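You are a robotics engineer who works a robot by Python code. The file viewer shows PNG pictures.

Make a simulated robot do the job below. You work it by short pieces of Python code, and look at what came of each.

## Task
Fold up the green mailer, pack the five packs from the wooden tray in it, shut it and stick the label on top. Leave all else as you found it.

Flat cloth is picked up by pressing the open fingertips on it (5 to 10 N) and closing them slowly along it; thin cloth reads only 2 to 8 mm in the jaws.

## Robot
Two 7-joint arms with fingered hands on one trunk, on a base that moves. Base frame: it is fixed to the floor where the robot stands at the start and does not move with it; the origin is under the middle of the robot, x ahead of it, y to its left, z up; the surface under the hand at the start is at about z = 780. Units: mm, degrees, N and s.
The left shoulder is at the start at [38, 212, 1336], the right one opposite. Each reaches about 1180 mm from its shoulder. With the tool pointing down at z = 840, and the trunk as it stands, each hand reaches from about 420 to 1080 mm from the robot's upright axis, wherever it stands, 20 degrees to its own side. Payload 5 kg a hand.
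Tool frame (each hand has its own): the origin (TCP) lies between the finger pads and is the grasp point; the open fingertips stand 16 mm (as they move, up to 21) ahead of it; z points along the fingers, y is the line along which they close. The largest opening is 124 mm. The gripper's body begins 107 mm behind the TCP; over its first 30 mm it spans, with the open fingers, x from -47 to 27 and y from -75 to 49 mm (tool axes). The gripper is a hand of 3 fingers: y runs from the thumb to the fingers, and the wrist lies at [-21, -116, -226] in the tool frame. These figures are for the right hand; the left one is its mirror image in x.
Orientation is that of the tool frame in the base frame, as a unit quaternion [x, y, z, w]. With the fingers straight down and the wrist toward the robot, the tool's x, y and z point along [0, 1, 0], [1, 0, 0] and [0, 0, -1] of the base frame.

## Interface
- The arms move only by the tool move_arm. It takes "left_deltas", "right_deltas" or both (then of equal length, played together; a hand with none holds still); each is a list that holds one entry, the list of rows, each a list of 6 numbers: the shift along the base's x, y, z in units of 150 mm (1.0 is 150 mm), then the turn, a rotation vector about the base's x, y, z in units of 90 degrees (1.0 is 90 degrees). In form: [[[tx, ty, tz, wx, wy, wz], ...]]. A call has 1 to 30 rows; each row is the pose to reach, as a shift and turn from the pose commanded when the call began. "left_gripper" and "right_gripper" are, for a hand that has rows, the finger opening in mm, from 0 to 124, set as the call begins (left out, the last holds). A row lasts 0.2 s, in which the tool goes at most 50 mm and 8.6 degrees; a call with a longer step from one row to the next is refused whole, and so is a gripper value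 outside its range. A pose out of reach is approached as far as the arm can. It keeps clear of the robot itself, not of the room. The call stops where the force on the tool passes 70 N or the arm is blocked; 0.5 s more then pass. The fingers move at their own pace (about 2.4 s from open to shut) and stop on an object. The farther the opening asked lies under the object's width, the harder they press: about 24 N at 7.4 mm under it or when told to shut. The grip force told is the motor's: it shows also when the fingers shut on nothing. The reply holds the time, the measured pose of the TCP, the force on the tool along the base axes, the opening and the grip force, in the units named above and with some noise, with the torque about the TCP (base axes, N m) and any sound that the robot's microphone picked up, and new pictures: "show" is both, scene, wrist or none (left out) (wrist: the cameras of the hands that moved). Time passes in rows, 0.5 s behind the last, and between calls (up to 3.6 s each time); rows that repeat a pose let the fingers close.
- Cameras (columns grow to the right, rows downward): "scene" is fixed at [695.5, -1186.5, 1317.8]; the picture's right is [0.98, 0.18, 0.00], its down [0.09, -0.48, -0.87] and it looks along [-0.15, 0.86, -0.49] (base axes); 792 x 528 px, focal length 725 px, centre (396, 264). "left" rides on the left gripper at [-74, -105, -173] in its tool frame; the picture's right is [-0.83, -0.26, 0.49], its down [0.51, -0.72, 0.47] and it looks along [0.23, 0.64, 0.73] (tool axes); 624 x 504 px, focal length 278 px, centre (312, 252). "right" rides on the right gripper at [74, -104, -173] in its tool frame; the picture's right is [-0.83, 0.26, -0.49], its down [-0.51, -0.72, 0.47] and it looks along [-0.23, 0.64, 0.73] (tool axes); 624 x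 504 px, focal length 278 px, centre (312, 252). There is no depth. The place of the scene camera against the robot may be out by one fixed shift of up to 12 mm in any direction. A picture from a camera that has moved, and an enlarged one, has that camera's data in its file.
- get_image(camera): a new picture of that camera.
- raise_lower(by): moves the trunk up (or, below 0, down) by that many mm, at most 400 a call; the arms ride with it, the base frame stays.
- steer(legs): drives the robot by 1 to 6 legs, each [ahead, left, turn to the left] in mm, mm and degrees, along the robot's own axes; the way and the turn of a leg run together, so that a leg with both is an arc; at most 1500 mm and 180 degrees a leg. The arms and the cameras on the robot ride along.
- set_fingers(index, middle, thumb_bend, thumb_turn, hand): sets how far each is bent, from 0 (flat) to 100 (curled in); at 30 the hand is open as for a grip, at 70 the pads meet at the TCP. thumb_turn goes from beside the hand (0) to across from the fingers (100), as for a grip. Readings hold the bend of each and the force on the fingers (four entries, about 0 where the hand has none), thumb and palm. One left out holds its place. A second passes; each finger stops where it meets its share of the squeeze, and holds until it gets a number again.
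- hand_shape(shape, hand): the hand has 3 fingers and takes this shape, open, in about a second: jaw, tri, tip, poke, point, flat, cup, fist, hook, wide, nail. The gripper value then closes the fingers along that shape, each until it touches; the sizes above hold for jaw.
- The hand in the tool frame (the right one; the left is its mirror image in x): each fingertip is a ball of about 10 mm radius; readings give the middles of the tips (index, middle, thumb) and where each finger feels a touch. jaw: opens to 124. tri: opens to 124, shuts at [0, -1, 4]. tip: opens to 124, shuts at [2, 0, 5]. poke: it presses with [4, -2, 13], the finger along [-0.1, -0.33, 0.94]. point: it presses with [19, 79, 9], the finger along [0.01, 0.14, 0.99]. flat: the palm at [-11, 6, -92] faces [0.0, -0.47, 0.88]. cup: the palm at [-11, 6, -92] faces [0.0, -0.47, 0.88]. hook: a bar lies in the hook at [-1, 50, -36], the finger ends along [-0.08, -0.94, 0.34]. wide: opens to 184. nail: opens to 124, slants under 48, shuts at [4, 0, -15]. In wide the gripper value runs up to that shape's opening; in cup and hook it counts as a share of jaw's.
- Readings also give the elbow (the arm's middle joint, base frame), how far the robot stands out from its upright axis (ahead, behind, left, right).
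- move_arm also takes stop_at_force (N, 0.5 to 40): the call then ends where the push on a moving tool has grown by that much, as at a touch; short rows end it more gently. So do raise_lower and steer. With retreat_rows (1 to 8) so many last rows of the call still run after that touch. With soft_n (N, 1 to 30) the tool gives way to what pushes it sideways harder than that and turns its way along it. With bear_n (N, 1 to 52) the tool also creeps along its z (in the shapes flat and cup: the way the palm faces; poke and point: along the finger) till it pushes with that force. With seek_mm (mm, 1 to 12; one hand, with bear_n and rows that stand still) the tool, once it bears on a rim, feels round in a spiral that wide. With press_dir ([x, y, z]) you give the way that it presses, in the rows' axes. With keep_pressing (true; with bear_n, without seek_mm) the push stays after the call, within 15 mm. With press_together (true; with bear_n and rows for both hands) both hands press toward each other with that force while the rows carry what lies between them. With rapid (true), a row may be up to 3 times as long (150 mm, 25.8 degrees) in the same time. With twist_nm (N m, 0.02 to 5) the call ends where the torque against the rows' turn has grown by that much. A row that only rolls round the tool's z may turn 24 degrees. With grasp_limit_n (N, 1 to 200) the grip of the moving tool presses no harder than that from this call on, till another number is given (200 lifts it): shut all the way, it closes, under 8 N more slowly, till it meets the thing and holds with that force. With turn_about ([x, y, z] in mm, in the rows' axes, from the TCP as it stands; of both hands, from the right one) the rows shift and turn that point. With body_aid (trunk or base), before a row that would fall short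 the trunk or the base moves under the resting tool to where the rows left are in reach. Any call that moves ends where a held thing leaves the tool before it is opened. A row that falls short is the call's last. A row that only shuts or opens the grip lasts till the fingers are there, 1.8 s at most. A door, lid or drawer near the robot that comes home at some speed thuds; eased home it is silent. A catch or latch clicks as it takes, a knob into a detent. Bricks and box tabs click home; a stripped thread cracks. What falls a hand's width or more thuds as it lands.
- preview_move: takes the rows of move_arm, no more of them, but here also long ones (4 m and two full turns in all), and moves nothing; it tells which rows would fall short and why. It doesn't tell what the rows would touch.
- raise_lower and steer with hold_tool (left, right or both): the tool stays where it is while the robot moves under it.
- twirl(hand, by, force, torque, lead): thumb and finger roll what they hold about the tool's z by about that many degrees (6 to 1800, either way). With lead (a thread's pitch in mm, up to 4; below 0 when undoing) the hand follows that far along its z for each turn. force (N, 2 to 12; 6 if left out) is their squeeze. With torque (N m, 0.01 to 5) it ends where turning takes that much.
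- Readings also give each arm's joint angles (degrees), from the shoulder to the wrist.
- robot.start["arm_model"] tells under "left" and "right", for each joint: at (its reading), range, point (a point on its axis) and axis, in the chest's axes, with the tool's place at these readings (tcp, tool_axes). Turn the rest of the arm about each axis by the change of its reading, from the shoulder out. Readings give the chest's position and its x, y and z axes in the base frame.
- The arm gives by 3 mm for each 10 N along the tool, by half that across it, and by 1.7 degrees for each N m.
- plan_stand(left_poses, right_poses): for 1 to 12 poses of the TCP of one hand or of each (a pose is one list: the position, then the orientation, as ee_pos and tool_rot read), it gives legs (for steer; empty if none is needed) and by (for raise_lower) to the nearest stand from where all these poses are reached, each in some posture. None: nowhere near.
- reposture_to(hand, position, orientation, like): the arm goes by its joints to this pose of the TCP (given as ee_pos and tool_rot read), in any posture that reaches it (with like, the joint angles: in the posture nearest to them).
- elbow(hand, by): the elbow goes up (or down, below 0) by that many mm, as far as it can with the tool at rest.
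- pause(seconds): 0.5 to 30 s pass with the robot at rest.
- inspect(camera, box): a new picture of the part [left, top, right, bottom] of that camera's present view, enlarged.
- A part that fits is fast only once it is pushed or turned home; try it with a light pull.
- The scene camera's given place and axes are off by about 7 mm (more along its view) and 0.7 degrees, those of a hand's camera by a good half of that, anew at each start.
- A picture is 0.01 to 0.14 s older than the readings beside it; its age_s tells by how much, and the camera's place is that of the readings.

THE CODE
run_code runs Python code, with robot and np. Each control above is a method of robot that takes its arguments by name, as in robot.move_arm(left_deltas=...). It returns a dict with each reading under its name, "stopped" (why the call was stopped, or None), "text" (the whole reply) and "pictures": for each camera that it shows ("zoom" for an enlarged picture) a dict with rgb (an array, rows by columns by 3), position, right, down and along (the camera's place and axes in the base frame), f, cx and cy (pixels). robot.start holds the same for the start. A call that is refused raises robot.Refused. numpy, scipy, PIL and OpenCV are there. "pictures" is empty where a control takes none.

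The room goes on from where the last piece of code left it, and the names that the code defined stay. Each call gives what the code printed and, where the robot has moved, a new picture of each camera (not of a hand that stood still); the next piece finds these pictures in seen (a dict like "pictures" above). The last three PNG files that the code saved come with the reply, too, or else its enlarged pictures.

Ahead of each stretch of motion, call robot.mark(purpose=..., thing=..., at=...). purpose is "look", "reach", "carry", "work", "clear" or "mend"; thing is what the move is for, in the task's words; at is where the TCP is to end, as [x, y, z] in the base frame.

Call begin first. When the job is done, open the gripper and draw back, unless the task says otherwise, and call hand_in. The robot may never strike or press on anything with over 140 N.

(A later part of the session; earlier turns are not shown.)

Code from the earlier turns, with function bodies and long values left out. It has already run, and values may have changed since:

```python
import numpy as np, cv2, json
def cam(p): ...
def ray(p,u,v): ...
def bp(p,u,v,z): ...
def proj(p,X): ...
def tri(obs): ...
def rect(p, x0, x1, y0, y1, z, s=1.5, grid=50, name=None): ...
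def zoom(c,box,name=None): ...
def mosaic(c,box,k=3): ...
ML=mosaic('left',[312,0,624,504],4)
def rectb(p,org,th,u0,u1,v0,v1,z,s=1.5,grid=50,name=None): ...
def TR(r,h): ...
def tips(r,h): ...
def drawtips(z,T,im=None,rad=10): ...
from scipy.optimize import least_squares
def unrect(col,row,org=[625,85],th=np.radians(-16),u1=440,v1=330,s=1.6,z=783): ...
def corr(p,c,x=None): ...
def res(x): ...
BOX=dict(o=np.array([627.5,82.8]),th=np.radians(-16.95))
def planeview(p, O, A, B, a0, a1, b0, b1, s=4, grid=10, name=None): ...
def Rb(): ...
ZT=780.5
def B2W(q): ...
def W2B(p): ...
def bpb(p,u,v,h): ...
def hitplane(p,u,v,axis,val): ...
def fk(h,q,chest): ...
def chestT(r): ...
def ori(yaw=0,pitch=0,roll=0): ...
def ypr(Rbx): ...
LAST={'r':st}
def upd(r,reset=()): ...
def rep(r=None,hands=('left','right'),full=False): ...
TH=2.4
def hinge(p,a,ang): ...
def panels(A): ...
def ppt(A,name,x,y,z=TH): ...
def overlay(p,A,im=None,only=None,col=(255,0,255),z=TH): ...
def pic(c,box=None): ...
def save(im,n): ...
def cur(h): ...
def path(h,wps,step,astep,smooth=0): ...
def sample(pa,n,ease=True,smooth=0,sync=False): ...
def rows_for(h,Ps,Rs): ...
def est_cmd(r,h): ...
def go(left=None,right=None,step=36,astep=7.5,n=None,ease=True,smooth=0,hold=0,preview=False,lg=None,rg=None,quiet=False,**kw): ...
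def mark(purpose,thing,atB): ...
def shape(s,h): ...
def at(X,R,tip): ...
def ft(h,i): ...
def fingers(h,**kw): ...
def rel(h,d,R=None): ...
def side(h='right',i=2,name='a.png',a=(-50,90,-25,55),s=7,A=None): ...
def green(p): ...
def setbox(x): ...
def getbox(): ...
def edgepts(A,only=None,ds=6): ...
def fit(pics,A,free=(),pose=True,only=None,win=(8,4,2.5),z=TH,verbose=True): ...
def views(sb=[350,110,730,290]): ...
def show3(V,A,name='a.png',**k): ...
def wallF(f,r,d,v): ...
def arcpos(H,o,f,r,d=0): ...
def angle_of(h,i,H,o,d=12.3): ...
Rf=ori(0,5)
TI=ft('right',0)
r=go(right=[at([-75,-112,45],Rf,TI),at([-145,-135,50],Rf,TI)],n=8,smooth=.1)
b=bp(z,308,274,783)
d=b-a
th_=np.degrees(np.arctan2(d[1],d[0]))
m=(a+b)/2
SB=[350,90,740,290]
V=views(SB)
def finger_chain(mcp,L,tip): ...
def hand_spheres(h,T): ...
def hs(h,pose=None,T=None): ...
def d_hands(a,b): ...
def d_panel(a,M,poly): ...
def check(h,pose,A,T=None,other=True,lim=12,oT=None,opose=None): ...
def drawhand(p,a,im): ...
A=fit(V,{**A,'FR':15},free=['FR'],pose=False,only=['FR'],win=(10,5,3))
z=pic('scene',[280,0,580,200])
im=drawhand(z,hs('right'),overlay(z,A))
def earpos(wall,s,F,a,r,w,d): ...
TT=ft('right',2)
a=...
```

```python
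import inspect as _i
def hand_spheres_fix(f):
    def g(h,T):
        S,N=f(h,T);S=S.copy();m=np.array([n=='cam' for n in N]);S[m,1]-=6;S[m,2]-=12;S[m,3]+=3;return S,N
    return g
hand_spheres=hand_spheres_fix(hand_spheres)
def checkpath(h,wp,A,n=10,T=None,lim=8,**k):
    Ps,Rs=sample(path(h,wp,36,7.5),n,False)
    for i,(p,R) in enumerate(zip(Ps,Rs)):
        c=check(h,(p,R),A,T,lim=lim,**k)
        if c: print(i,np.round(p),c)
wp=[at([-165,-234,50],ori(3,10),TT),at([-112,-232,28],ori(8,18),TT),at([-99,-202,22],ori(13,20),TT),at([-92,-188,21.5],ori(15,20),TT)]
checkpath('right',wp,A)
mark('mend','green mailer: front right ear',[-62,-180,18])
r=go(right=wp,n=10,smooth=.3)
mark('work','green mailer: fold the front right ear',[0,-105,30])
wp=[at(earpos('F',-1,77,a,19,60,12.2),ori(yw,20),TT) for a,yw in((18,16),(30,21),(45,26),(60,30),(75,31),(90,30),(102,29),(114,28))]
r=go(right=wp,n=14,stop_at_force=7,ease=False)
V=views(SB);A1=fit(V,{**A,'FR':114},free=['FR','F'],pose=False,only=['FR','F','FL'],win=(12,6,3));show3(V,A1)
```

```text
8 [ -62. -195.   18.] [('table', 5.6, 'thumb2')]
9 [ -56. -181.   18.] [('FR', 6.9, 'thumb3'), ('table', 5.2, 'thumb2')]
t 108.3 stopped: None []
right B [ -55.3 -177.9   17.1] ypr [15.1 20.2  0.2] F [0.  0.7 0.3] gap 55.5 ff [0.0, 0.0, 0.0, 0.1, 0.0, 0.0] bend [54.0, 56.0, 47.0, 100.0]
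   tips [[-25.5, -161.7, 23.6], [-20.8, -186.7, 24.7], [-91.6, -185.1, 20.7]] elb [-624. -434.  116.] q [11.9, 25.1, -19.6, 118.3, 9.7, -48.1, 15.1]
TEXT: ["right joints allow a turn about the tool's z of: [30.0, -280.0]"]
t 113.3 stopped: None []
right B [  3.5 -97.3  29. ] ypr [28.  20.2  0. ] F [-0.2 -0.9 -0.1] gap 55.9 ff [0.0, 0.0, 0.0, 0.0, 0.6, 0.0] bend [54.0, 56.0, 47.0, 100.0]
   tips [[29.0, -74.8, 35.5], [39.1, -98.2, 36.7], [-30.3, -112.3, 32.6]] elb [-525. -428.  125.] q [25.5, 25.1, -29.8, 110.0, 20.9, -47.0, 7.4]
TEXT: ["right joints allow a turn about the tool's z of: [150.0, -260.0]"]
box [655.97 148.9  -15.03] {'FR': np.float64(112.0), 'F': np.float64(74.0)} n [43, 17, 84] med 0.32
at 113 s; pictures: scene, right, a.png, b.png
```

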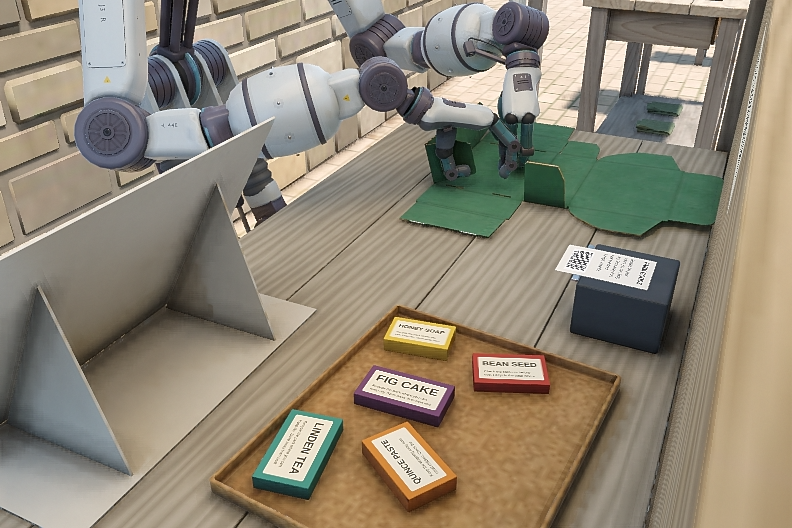

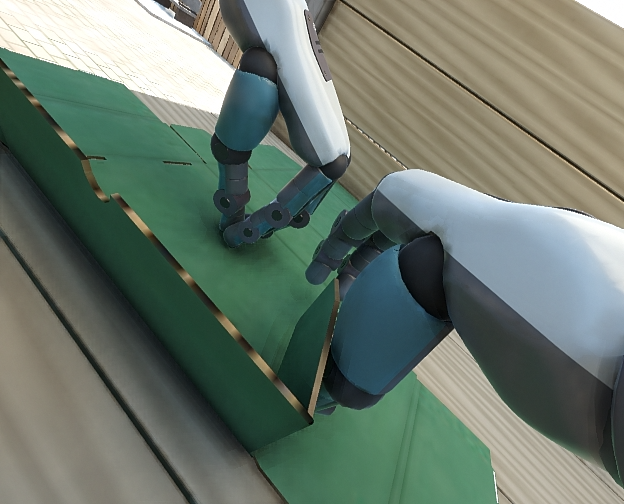

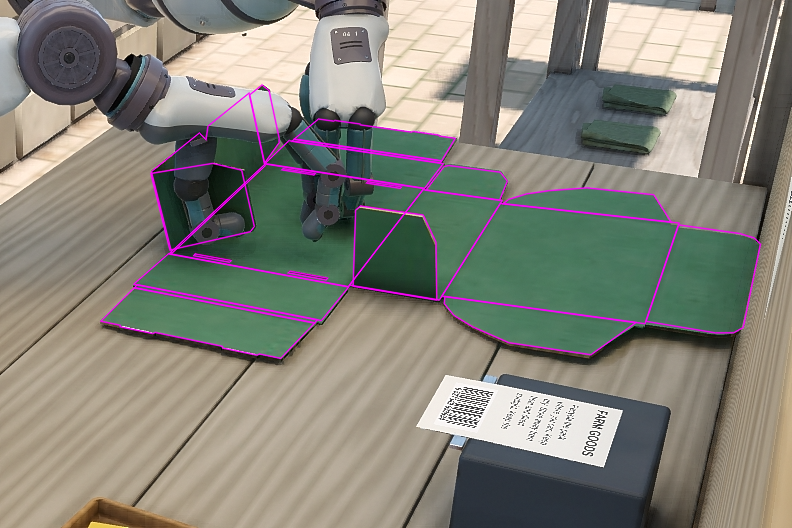

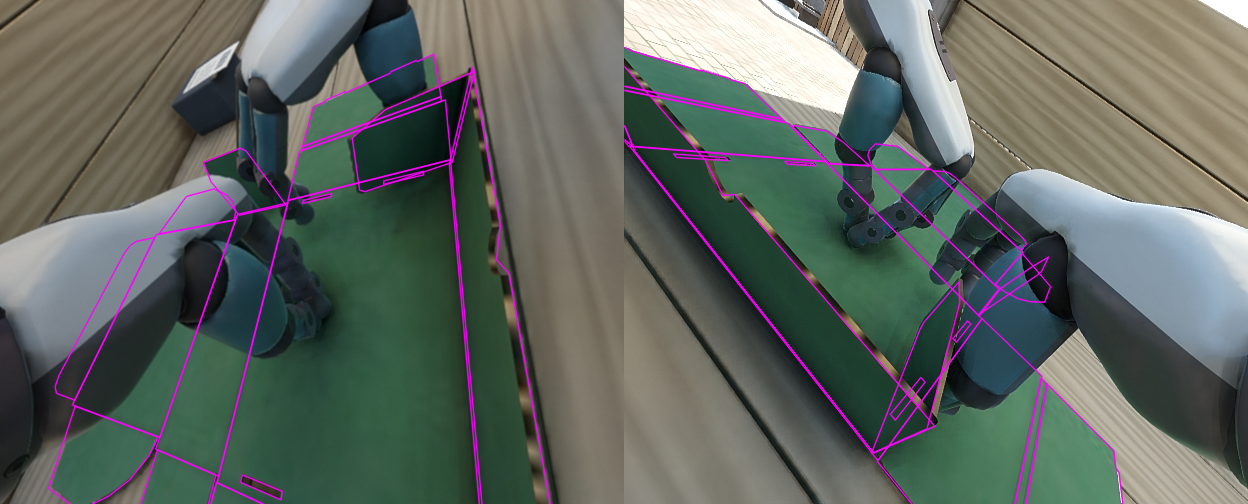

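```python
A['FR']=55
mark('reach','green mailer: right side wall',[18,-270,-3])
wp=[at([-14,-148,36],ori(38,20),TT),at([2,-205,44],ori(58,17),TT),at([12,-270,58],ori(80,12),TT)]
checkpath('right',wp,A,lim=5)
r=go(right=wp,n=10,smooth=.4)
r=fingers('right',index=93,middle=93)
r=go(right=[at([15,-305,40],ori(90,5),TT)],n=8)
print(r['right_fingertips'])
V=views(SB);A=fit(V,A,free=['FR','F'],pose=False,only=['FR','F','FL'],win=(12,6,3));A=fit(V,A,free=['R','R3','K','FR','F']);show3(V,A)
```

```text
0 [  11. -113.   31.] [('FR', -14.9, 'thumb1'), ('hand', 24.1, 'index1', 'index1')]
1 [  17. -129.   32.] [('FR', -10.9, 'thumb3'), ('hand', 37.4, 'index1', 'index1')]
2 [  19. -141.   34.] [('FR', -3.9, 'thumb3'), ('hand', 46.5, 'index1', 'index1')]
t 115.9 stopped: None []
right B [  20.5 -233.8   47.9] ypr [80.3 12.2 -0. ] F [ 0.3 -0.8  0.3] gap 55.6 ff [0.0, 0.0, 0.0, 0.0, 0.1, 0.1] bend [54.0, 56.0, 47.0, 100.0]
   tips [[18.4, -199.3, 49.8], [43.2, -205.4, 51.2], [11.9, -268.9, 56.6]] elb [-398. -556.  272.] q [51.8, 43.2, -44.4, 86.0, 97.5, -63.6, -66.2]
TEXT: ["right joints allow a turn about the tool's z of: [160.0, -130.0]"]
[77.0, 78.0, 47.0, 100.0] [[7.9, -7.8, -10.7], [-13.8, -6.9, -16.2], [2.6, -33.4, -16.1]] [0.0, 0.0, 0.0, 0.0, 0.0, 0.0] None
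t 119.3 stopped: None []
right B [  16.6 -267.8   27.5] ypr [89.9  5.3  0.1] F [-0.1  0.3  0. ] gap 9.1 ff [0.0, 0.1, 0.0, 0.0, 0.0, 0.0] bend [87.0, 93.0, 47.0, 100.0]
   tips [[10.2, -291.3, 62.5], [30.8, -288.6, 79.9], [14.0, -302.6, 40.4]] elb [-377. -552.  281.] q [55.5, 42.4, -47.7, 80.9, 95.5, -72.2, -74.1]
TEXT: ["right joints allow a turn about the tool's z of: [170.0, -120.0]"]
[[6.5, -20.1, -37.0], [-14.1, -15.8, -54.1], [2.6, -33.4, -16.1]]
box [655.97 148.9  -15.03] {'FR': np.float64(54.4), 'F': np.float64(75.3)} n [40, 44, 96] med 0.87
box [655.74 148.26 -15.  ] {'R': np.float64(1.5), 'R3': np.float64(-0.9), 'K': np.float64(1.0), 'FR': np.float64(54.6), 'F': np.float64(75.3)} n [317, 111, 137] med 0.72
at 119 s; pictures: scene, right, a.png, b.png
```

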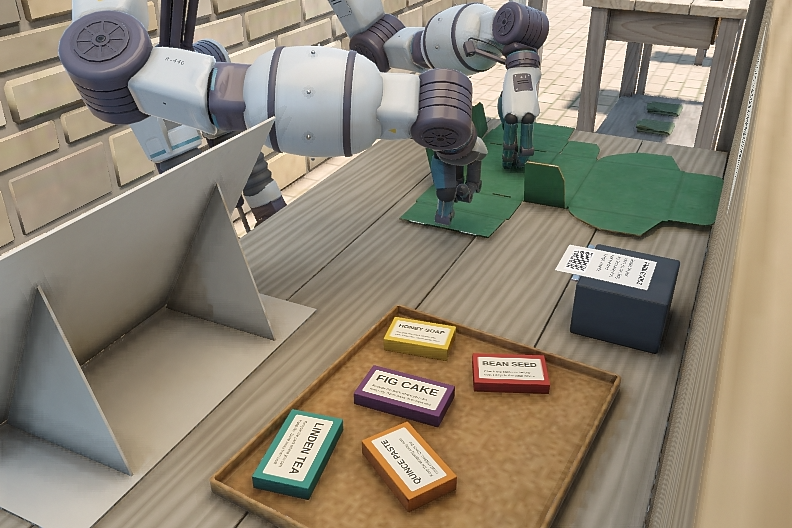

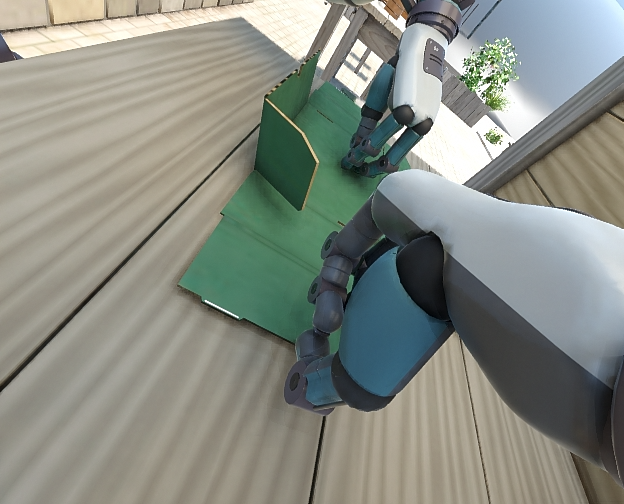

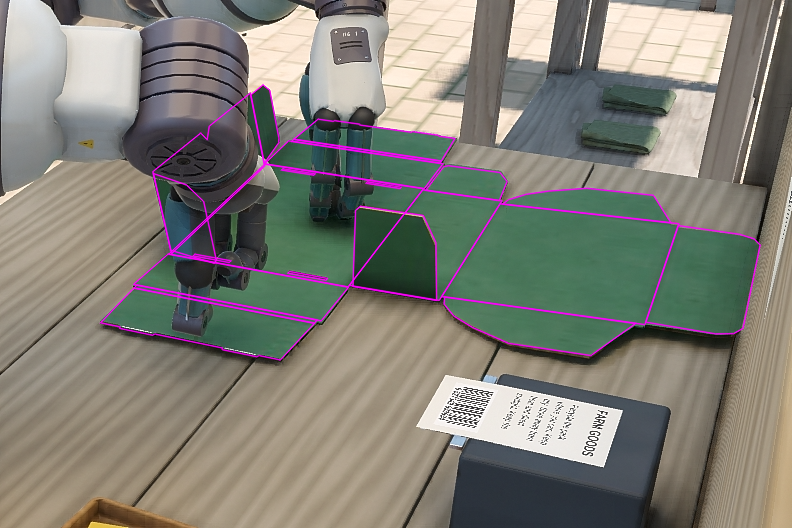

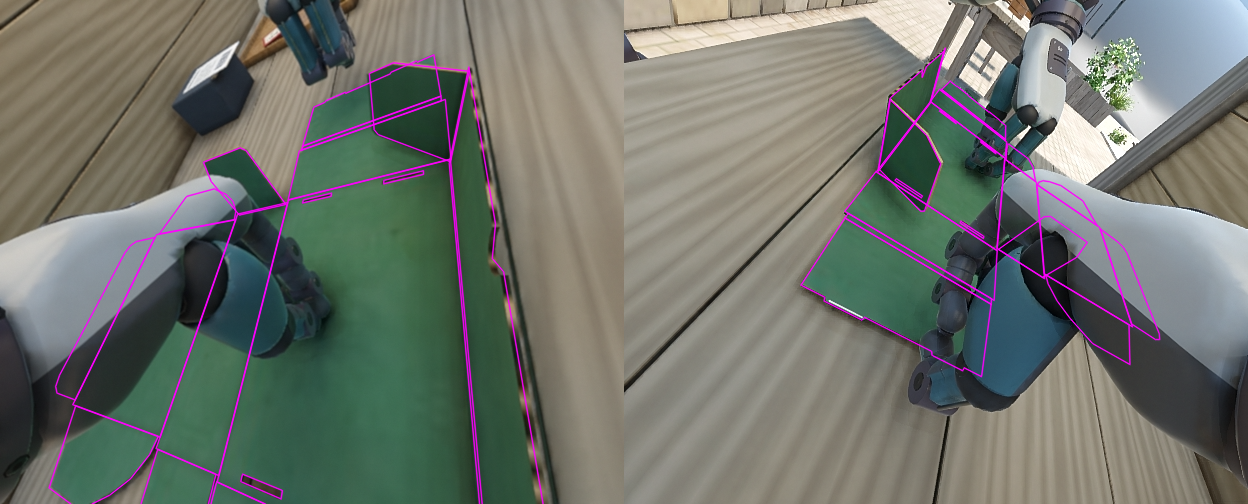

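```python
TT=ft('right',2)
r=go(right=[at([14,-305,12.5],ori(90,3),TT)],n=4,quiet=True)
mark('work','green mailer: raise the right side wall',[17,-262,-4])
r=go(right=[rel('right',[0,13,0])],n=10,ease=False,bear_n=2.5,press_dir=[0,0,-1],stop_at_force=6)
print(r.get('right_touch'))
notch=ft('right',2)+[0,7.5,8]
p,R=cur('right');n0=p+R@notch;print(n0)
if -293<n0[1]<-283 and np.array(r['right_force'])@Rb()[:,1]<-1.5:
    H=np.array([n0[0],-129.3,n0[2]]);Rr=-129.3-n0[1]
    wp=[at(arcpos(H,[0,-1,0],f,Rr),ori(90,3+13*min(1,f/12)),notch) for f in np.linspace(1.5,20,12)]
    r=go(right=wp,n=16,bear_n=4.5,press_dir=[0,1,0])
    print(r.get('right_touch'))
zoom('scene',[390,150,522,238],'a.png');
```

```text
TEXT: ["right joints allow a turn about the tool's z of: [230.0, -120.0]"]
t 122.9 stopped: stopped in row 10 (right hand): the force on the tool changed by as much as was asked; the commanded pose now lies on the row's line, as far along as the tool got []
right B [  15.6 -261.5   -4.4] ypr [89.8  2.8 -0.1] F [-0.5 -0.9  0.1] gap 26.9 ff [0.1, 0.1, 0.1, 0.1, 4.9, 0.1] bend [93.0, 93.0, 46.0, 100.0]
   tips [[8.2, -281.3, 50.6], [29.3, -279.0, 49.8], [12.9, -295.7, 10.1]] elb [-374. -538.  273.] q [54.9, 40.7, -49.0, 79.4, 92.2, -71.0, -74.0]
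TEXT: ["right joints allow a turn about the tool's z of: [220.0, -120.0]", "stopped in row 10 (right hand): the force on the tool changed by as much as was asked; the commanded pose now lies on the row's line, as far along as the tool got"]
[None, None, [3.5, -26.8, -7.2]]
[  12.90231855 -287.79096419    2.42703228]
at 123 s; pictures: scene, right, a.png
```

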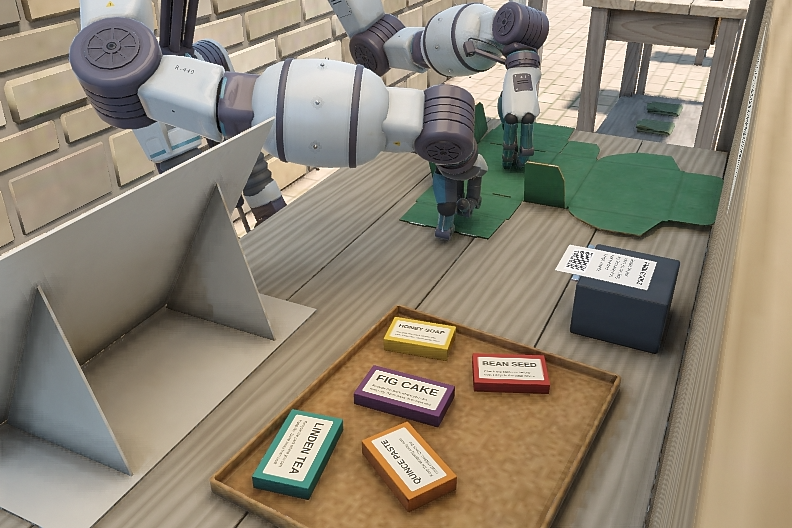

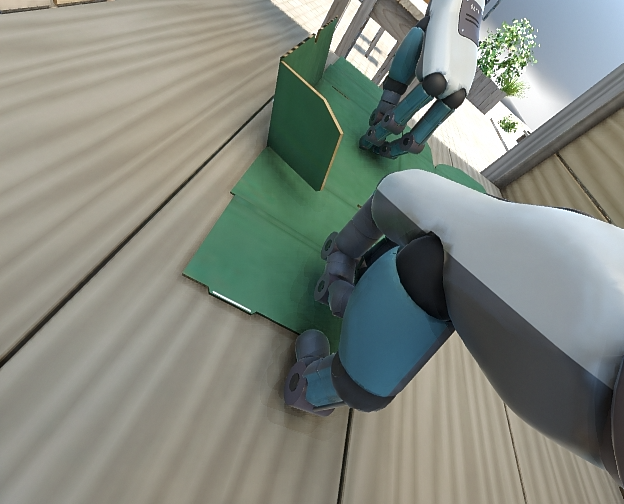

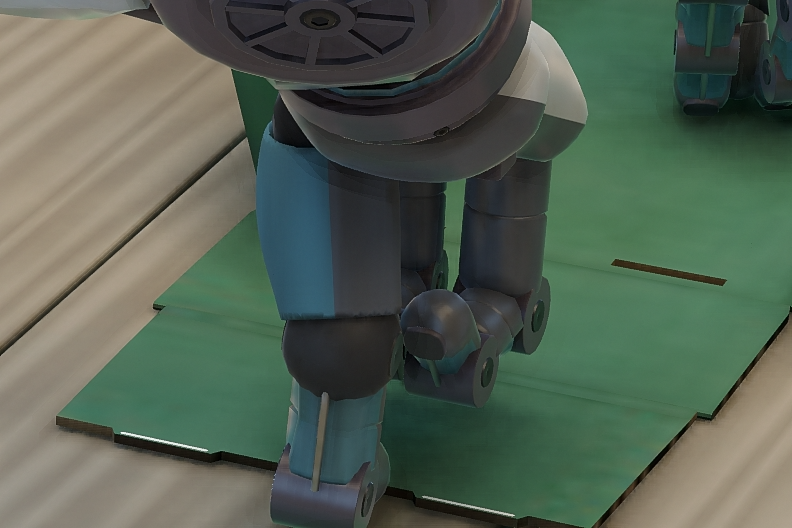

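```python
mark('work','green mailer: raise the right side wall',[16,-245,75])
H=np.array([n0[0],-129.3,n0[2]]);Rr=-129.3-n0[1]-.5
wp=[at(arcpos(H,[0,-1,0],f,Rr),ori(90,3+13*min(1,f/12)),notch) for f in np.linspace(0,24,13)]
Ps,Rs=sample(path('right',wp,36,7.5),16)
r=go(right=wp,n=18,bear_n=4.5,press_dir=[0,1,0])
print(r.get('right_touch'))
V=views(SB);A=fit(V,{**A,'R':22},free=['R','R3'],pose=False,only=['R','R3'],win=(10,5,3));show3(V,A)
```

```text
t 126.8 stopped: None []
right B [  16.1 -244.7   66.2] ypr [89.8 15.8  0. ] F [-0.4 -1.2 -1.4] gap 27.1 ff [0.0, 0.0, 0.0, 0.1, 1.0, 0.0] bend [93.0, 93.0, 46.0, 100.0]
   tips [[8.8, -276.4, 115.4], [29.8, -274.0, 115.1], [13.2, -282.1, 73.0]] elb [-385. -549.  267.] q [53.0, 41.6, -41.8, 81.3, 103.6, -73.5, -77.0]
TEXT: ["right joints allow a turn about the tool's z of: [220.0, -110.0]"]
[None, None, [-2.3, -25.5, -4.9]]
box [655.74 148.26 -15.  ] {'R': np.float64(22.0), 'R3': np.float64(4.0)} n [50, 48, 23] med 0.72
at 127 s; pictures: scene, right, a.png, b.png
```

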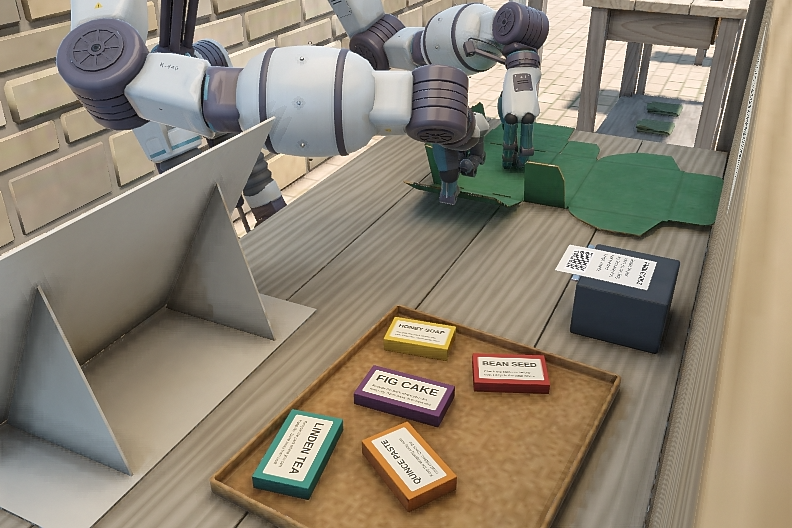

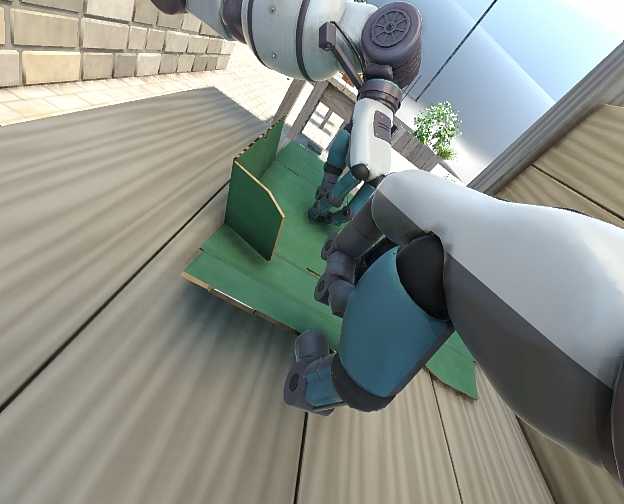

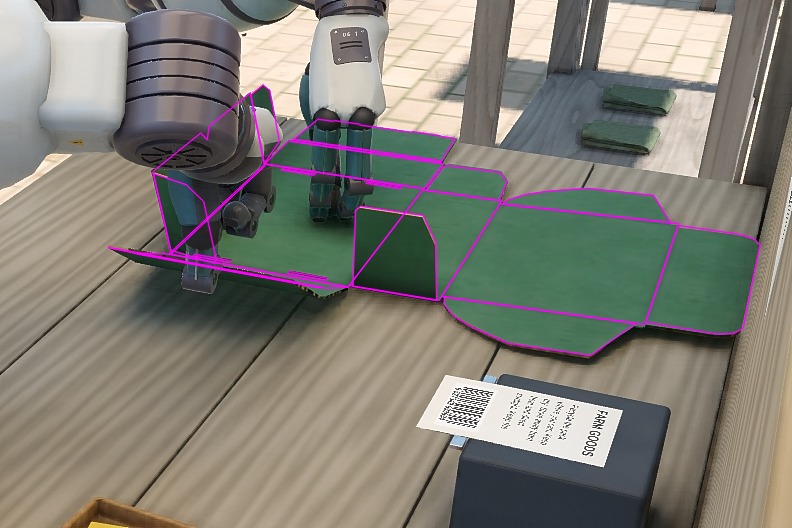

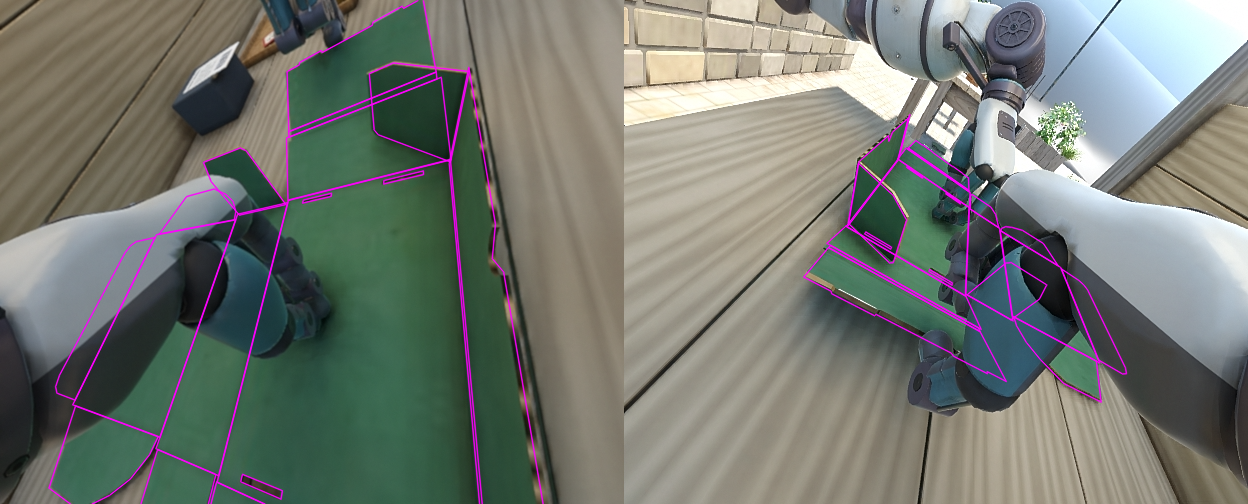

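```python
mark('work','green mailer: raise the right side wall',[16,-100,135])
notch=np.array([2.6,-26.5,-7.5]);p,R=cur('right');n0=p+R@notch
H=np.array([n0[0],-129.3,1.2]);o=[0,-1,0]
Rr=np.linalg.norm(n0-H);f0=np.degrees(np.arctan2(n0[2]-1.2,-129.3-n0[1]));print(Rr,f0)
Rr-=0.8
wp=[at(arcpos(H,o,f,Rr),ori(90,16),notch) for f in np.linspace(f0+3,70,12)]
wp+=[at(arcpos(H,o,f,r_,d),ori(90,pt),TT) for f,r_,d,pt in((76,163,10.5,15),(82,157,12.3,13),(87,152,12.3,11),(92,150,12.3,10))]
print(check('right',wp[-1],{**A,'R':90}))
r=go(right=wp,n=20,smooth=.05)
V=views(SB);A1=fit(V,{**A,'R':89,'R3':5,'FR':90},free=['R','R3','F'],pose=False,only=['R','R3','F','FL'],win=(10,5,3));show3(V,A1)
```

```text
157.0785458884474 24.593729498878577
[('R3', 0.8, 'thumb3')]
t 131.2 stopped: None []
right B [  16.5 -100.2  141.3] ypr [90.4  9.9  0.2] F [-0.4 -0.7  1.2] gap 27.1 ff [0.1, 0.0, 0.1, 0.0, 1.0, 0.0] bend [93.0, 93.0, 47.0, 100.0]
   tips [[9.7, -126.7, 193.4], [30.7, -124.1, 192.9], [13.4, -135.2, 151.0]] elb [-325. -502.  281.] q [61.1, 34.7, -48.7, 92.0, 91.7, -71.9, -54.9]
TEXT: ["right joints allow a turn about the tool's z of: [140.0, -140.0]"]
box [655.74 148.26 -15.  ] {'R': np.float64(86.6), 'R3': np.float64(13.2), 'F': np.float64(68.4)} n [97, 71, 129] med 0.93
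at 131 s; pictures: scene, right, a.png, b.png
```

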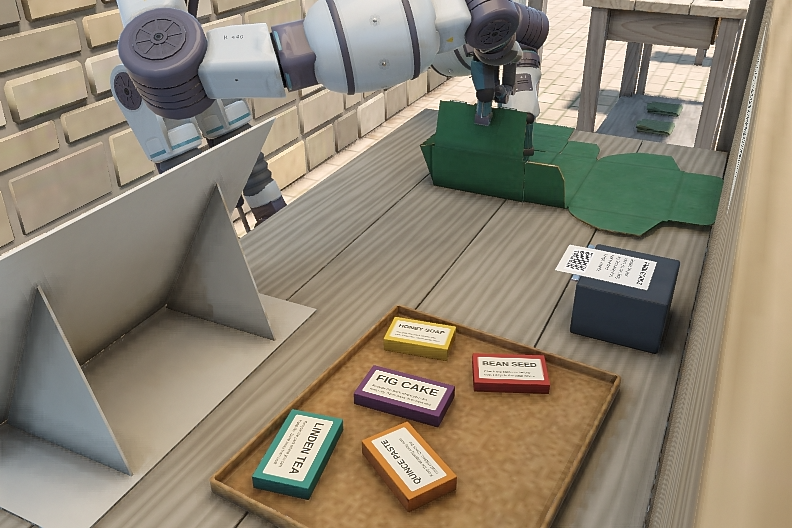

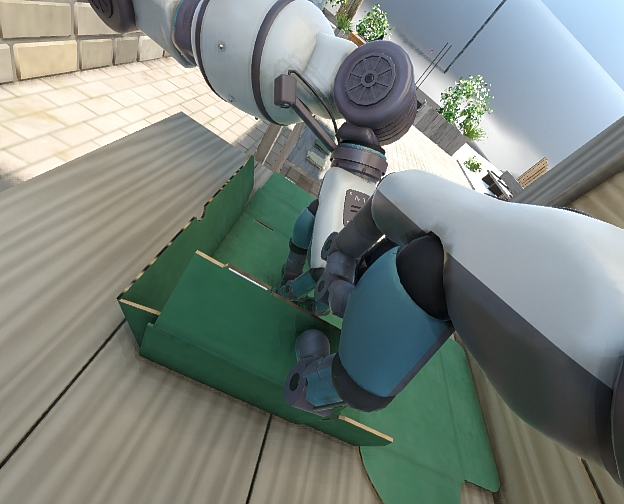

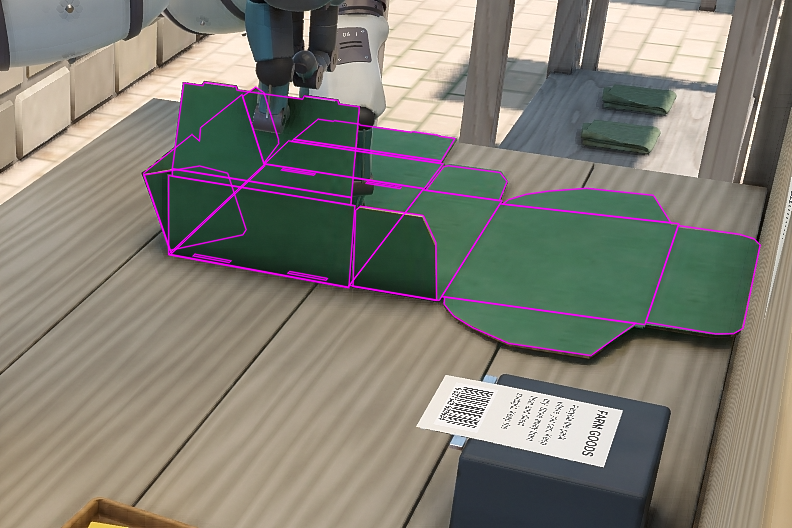

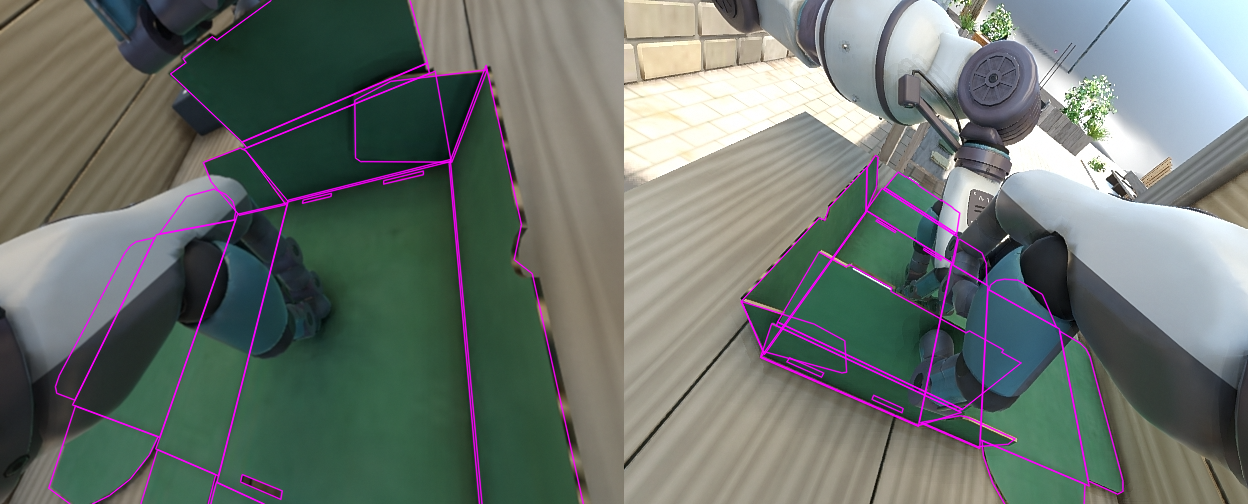

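```python
# table's left end from the start pictures, in the present box frame
MLc=corr(ML,'left')
rectb(MLc,BOX['o'],BOX['th'],-150,420,150,380,ZT,2,25,name='a.png')
z=pic('scene',[470,100,640,213]);save(overlay(z,{**A1}),'b.png')
```

```text
at 131 s; pictures: a.png, b.png
```

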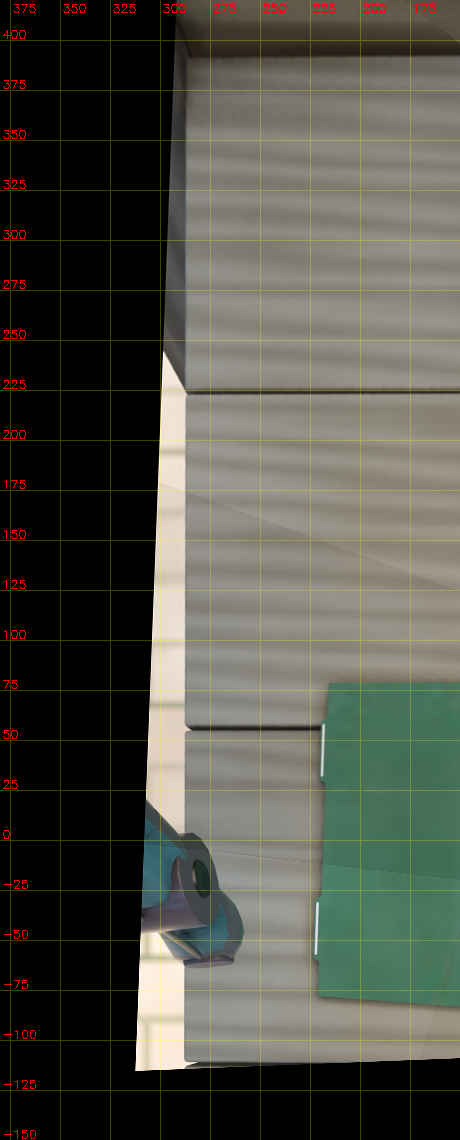

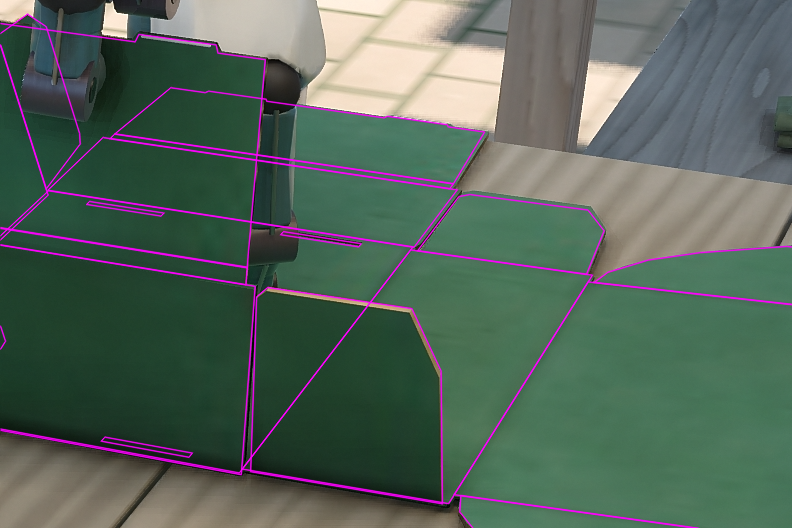

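```python
A={**A,'R':42,'R3':6,'FR':65,'F':75,'KR':82,'FL':-8}
TJ0={'right':[[7.6,4.6,4.8],[-15.7,1.8,2.3],[-1.1,-5.3,1.7]],'left':[[-7.6,4.6,4.8],[15.7,1.8,2.3],[1.1,-5.3,1.7]]}
def TJ(h,g):
    s=1 if h=='right' else -1;y=g/2+9.5;return [[s*8.4,y,5],[-s*16,y,5],[0,-y,3]]
RH=(np.array([5,-45,17.]),ori(65))
print(check('right',RH,A,T=TJ0['right'],other=False,lim=25))
TL=TJ('left',90);tl=np.array(TL[2])
EP=[(-8,-5,42),(15,-18,42),(40,-35,42),(65,-52,42),(90,-70,42),(115,-88,42),(140,-105,42)]
for a,yw,pt in EP:
    ps=at(earpos('F',1,76,a,18,58,12.2),ori(yw,pt),tl);print(a,np.round(ps[0]),check('left',ps,{**A,'FL':a},T=TL,oT=TJ0['right'],opose=RH))
go(left=[(np.array([0,60,120.]),ori(-50,10)),(np.array([-100,200,130.]),ori(-15,30))]+[at(earpos('F',1,76,a,18,58,12.2),ori(yw,pt),tl) for a,yw,pt in EP],preview=True,n=30)
```

```text
[('base', -0.2, 'index3'), ('table', 2.2, 'index3')]
-8 [-70. 178.  52.] [('FL', 0.2, 'thumb3'), ('table', 3.3, 'thumb3')]
15 [-49. 173.  58.] [('FL', 0.2, 'thumb3'), ('L', 6.2, 'thumb3'), ('table', 8.9, 'thumb3')]
40 [-30. 156.  64.] [('FL', 0.3, 'thumb3')]
65 [-19. 131.  69.] [('FL', 0.4, 'thumb3')]
90 [-19. 102.  71.] [('FL', 0.5, 'thumb3'), ('hand', 41.5, 'index3', 'index1')]
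115 [-31.  74.  71.] [('FL', 0.6, 'thumb3'), ('hand', 16.6, 'middle3', 'index1')]
140 [-53.  52.  69.] [('FL', 0.7, 'thumb3'), ('hand', 29.7, 'middle2', 'palm')]
30 rows: every row is in reach
left fingertips at the last pose, as now bent (base frame): [[607.0, 214.0, 842.0], [630.0, 201.0, 843.0], [622.0, 213.0, 839.0]]
at 131 s; pictures: scene
```

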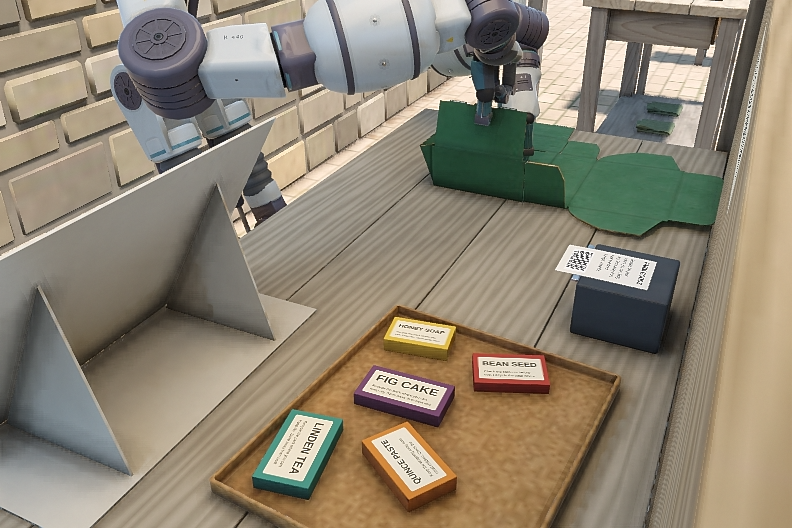

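```python
RH=(np.array([15,-60,17.]),ori(65))
mark('reach','green mailer: front left ear',[-85,180,120])
LW=[rel('left',[-3,8,40]),(np.array([-25,110,125.]),ori(-40,18)),at([-118,184,95],ori(-8,40),tl)]
RW=[rel('right',[0,-8,35]),(np.array([16,-95,185.]),ori(80,5))]
r=go(left=LW,right=RW,lg=90,smooth=.5,n=12)
shape('jaw','right')
LW=[at([-116,184,15],ori(-5,42),tl)]
RW=[(np.array([15,-62,150.]),ori(68,0)),(RH[0]+[0,0,75],RH[1])]
r=go(left=LW,right=RW,rg=0,n=11,smooth=.3)
V=views(SB);A=fit(V,A,free=['R','R3','F','FR','FL','K'],win=(12,6,3));show3(V,A)
print(r['left_fingertips'],r['right_fingertips'])
```

```text
!! off target left [ 0.6  1.6 -6. ]
t 134.5 stopped: None []
left B [-78.  180.1 126.3] ypr [-8.  39.7  0.1] F [-0.3 -0.7 -0.2] gap 89.8 ff [0.0, 0.0, 0.0, 0.1, 0.1, 0.1] bend [41.0, 41.0, 42.0, 99.0]
   tips [[-34.9, 164.5, 157.0], [-30.7, 189.9, 157.4], [-119.3, 185.9, 88.7]] elb [-729.  261.  102.] q [-4.5, 8.2, 4.6, 131.6, 15.9, -34.7, -5.8]
right B [ 15.9 -95.5 182.9] ypr [80.3  5.2  0.2] F [-0.4  0.7  0.2] gap 26.7 ff [0.0, 0.1, 0.0, 0.0, 0.0, 0.1] bend [93.0, 93.0, 47.0, 100.0]
   tips [[5.3, -116.1, 237.0], [26.4, -117.3, 236.3], [6.9, -128.5, 195.5]] elb [-314. -516.  305.] q [64.1, 36.6, -50.4, 99.3, 83.3, -70.0, -36.8]
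TEXT: ["left joints allow a turn about the tool's z of: [300.0, 0.0]", "right joints allow a turn about the tool's z of: [120.0, -150.0]"]
t 138.4 stopped: None []
left B [-78.6 179.5  54.5] ypr [-5.  42.  -0.1] F [ 0.2  0.1 -0.2] gap 89.8 ff [0.0, 0.1, 0.0, 0.1, 0.0, 0.0] bend [41.0, 41.0, 42.0, 99.0]
   tips [[-36.0, 166.3, 86.9], [-33.0, 191.9, 87.4], [-118.6, 183.0, 15.2]] elb [-752.  260.  108.] q [-7.1, 8.2, 1.5, 123.2, 7.0, -20.7, 1.3]
right B [ 14.  -60.7  90.7] ypr [65.1  0.1  0. ] F [-0.6  0.  -0.3] gap 52.4 ff [0.0, 0.0, 0.0, 0.0, 0.1, 0.0] bend [55.0, 54.0, 51.0, 100.0]
   tips [[20.0, -28.2, 85.7], [42.3, -35.5, 86.3], [-2.4, -96.4, 86.3]] elb [-327. -487.  264.] q [59.6, 33.1, -55.4, 99.4, 64.0, -63.7, -17.8]
TEXT: ["left joints allow a turn about the tool's z of: [300.0, 0.0]", "right joints allow a turn about the tool's z of: [110.0, -170.0]"]
box [652.74 153.76 -13.97] {'R': np.float64(46.0), 'R3': np.float64(3.0), 'F': np.float64(76.4), 'FR': np.float64(73.3), 'FL': np.float64(-1.3), 'K': np.float64(-0.4)} n [114, 76, 23] med 1.01
[[-9.4, 54.1, 5.1], [16.3, 54.9, 5.2], [0.0, -56.1, 2.3]] [[8.2, 32.0, 5.1], [-15.1, 34.8, 4.5], [-0.2, -39.2, 4.3]]
at 140 s; pictures: scene, right, left, a.png, b.png
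```

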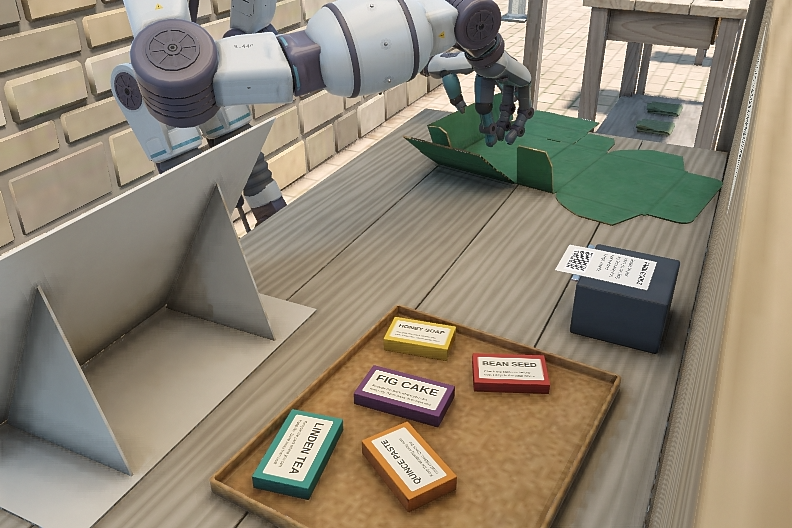

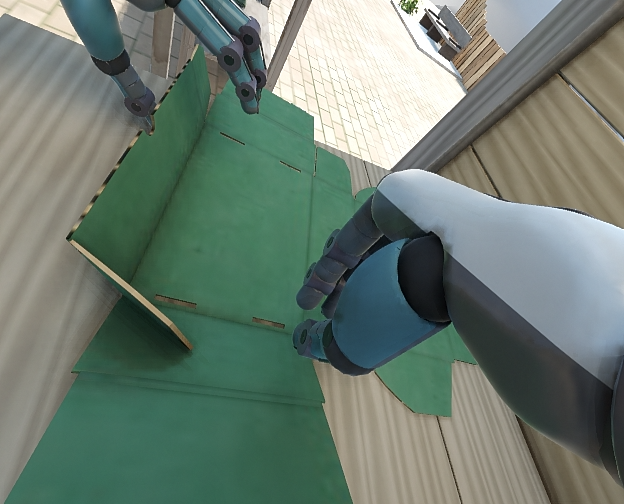

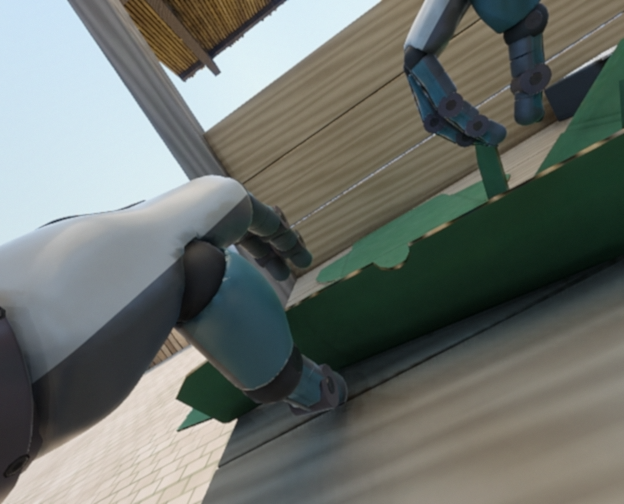

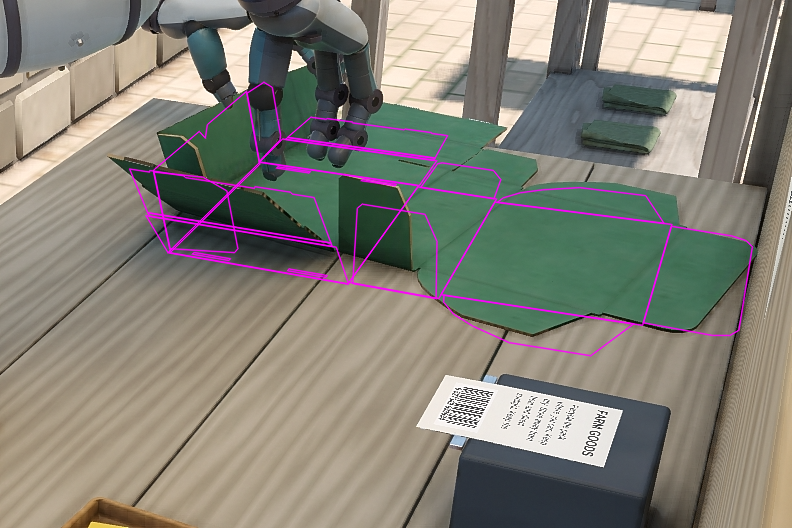

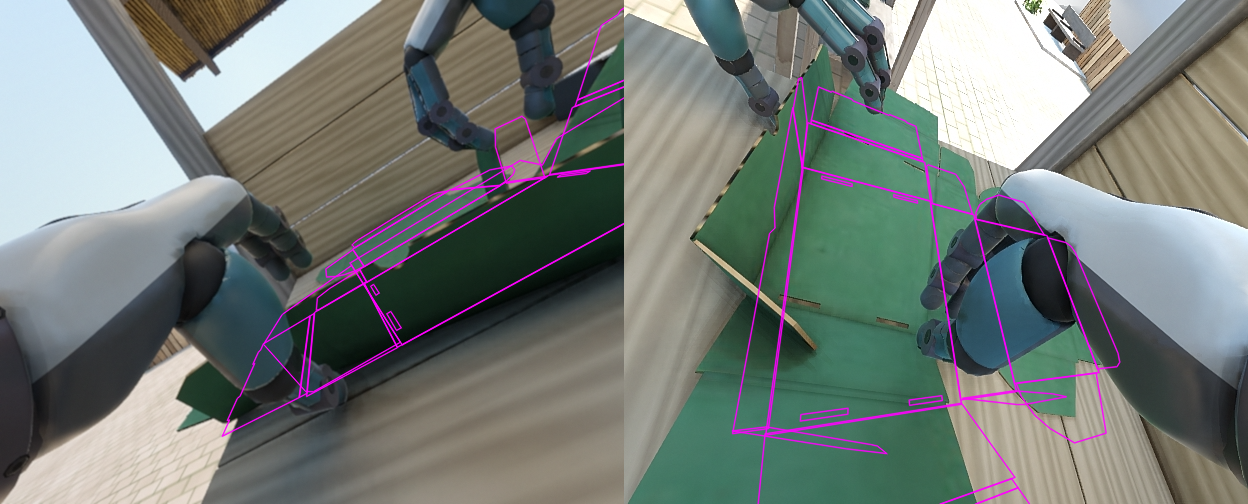

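```python
zr=pic('right')
a=bp(zr,176,302,783);b=bp(zr,269,323,783);c=bp(zr,233,138,783);d_=bp(zr,290,167,783)
m=(a+b+c+d_)/4;vv=(c+d_-a-b)/2;th_=np.degrees(np.arctan2(vv[1],vv[0]))-90
print(m,th_,np.linalg.norm(vv))
setbox([m[0],m[1],th_])
A={**A,'R':42,'R3':4,'FR':60,'F':76,'KR':82,'FL':-8,'K':0,'lid':0,'T':0,'WR':0,'L':0}
V=views(SB);A=fit(V,A,free=['R','F','FR','FL','L'],win=(12,6,3));A=fit(V,A,free=['R','R3','F','FR','FL','K','L','KR'],win=(5,3));show3(V,A)
rep()
TB=np.array([655.74,148.26,-15.0])
def T2W(q):
    c,s=np.cos(np.radians(TB[2])),np.sin(np.radians(TB[2]));return np.asarray(q,float)@np.array([[c,-s,0],[s,c,0],[0,0,1]]).T+np.r_[TB[:2],ZT]
def W2T(p):
    c,s=np.cos(np.radians(TB[2])),np.sin(np.radians(TB[2]));return (np.asarray(p,float)-np.r_[TB[:2],ZT])@np.array([[c,-s,0],[s,c,0],[0,0,1]])
print('box centre in table frame',np.round(W2T(B2W([0,0,0]))))
```

```text
[668.76988395 232.02876786 783.        ] -25.48117009373948 244.45384159008367
box [667.7  230.11 -25.54] {'R': np.float64(49.9), 'F': np.float64(67.0), 'FR': np.float64(58.3), 'FL': np.float64(-6.8), 'L': np.float64(0.2)} n [408, 205, 185] med 0.78
box [668.  230.2 -25.6] {'R': np.float64(49.9), 'R3': np.float64(8.3), 'F': np.float64(66.8), 'FR': np.float64(58.3), 'FL': np.float64(-7.2), 'K': np.float64(0.2), 'L': np.float64(0.1), 'KR': np.float64(81.0)} n [394, 194, 184] med 0.74
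t 138.4 stopped: None []
left B [-85.9  82.8  54.5] ypr [ 5.6 42.  -0.1] F [ 0.1  0.2 -0.2] gap 89.8 ff [0.0, 0.1, 0.0, 0.1, 0.0, 0.0] bend [41.0, 41.0, 42.0, 99.0]
   tips [[-41.6, 77.7, 86.9], [-43.4, 103.3, 87.4], [-125.9, 78.9, 15.2]] elb [-762.   38.  108.] q [-7.1, 8.2, 1.5, 123.2, 7.0, -20.7, 1.3]
right B [  49.2 -136.3   90.7] ypr [75.7  0.1  0. ] F [-0.6 -0.1 -0.3] gap 52.4 ff [0.0, 0.0, 0.0, 0.0, 0.1, 0.0] bend [55.0, 54.0, 51.0, 100.0]
   tips [[49.2, -103.3, 85.7], [72.5, -106.3, 86.3], [39.8, -174.3, 86.3]] elb [-207. -618.  264.] q [59.6, 33.1, -55.4, 99.4, 64.0, -63.7, -17.8]
box centre in table frame [-9. 82.  0.]
at 140 s; pictures: a.png, b.png
```

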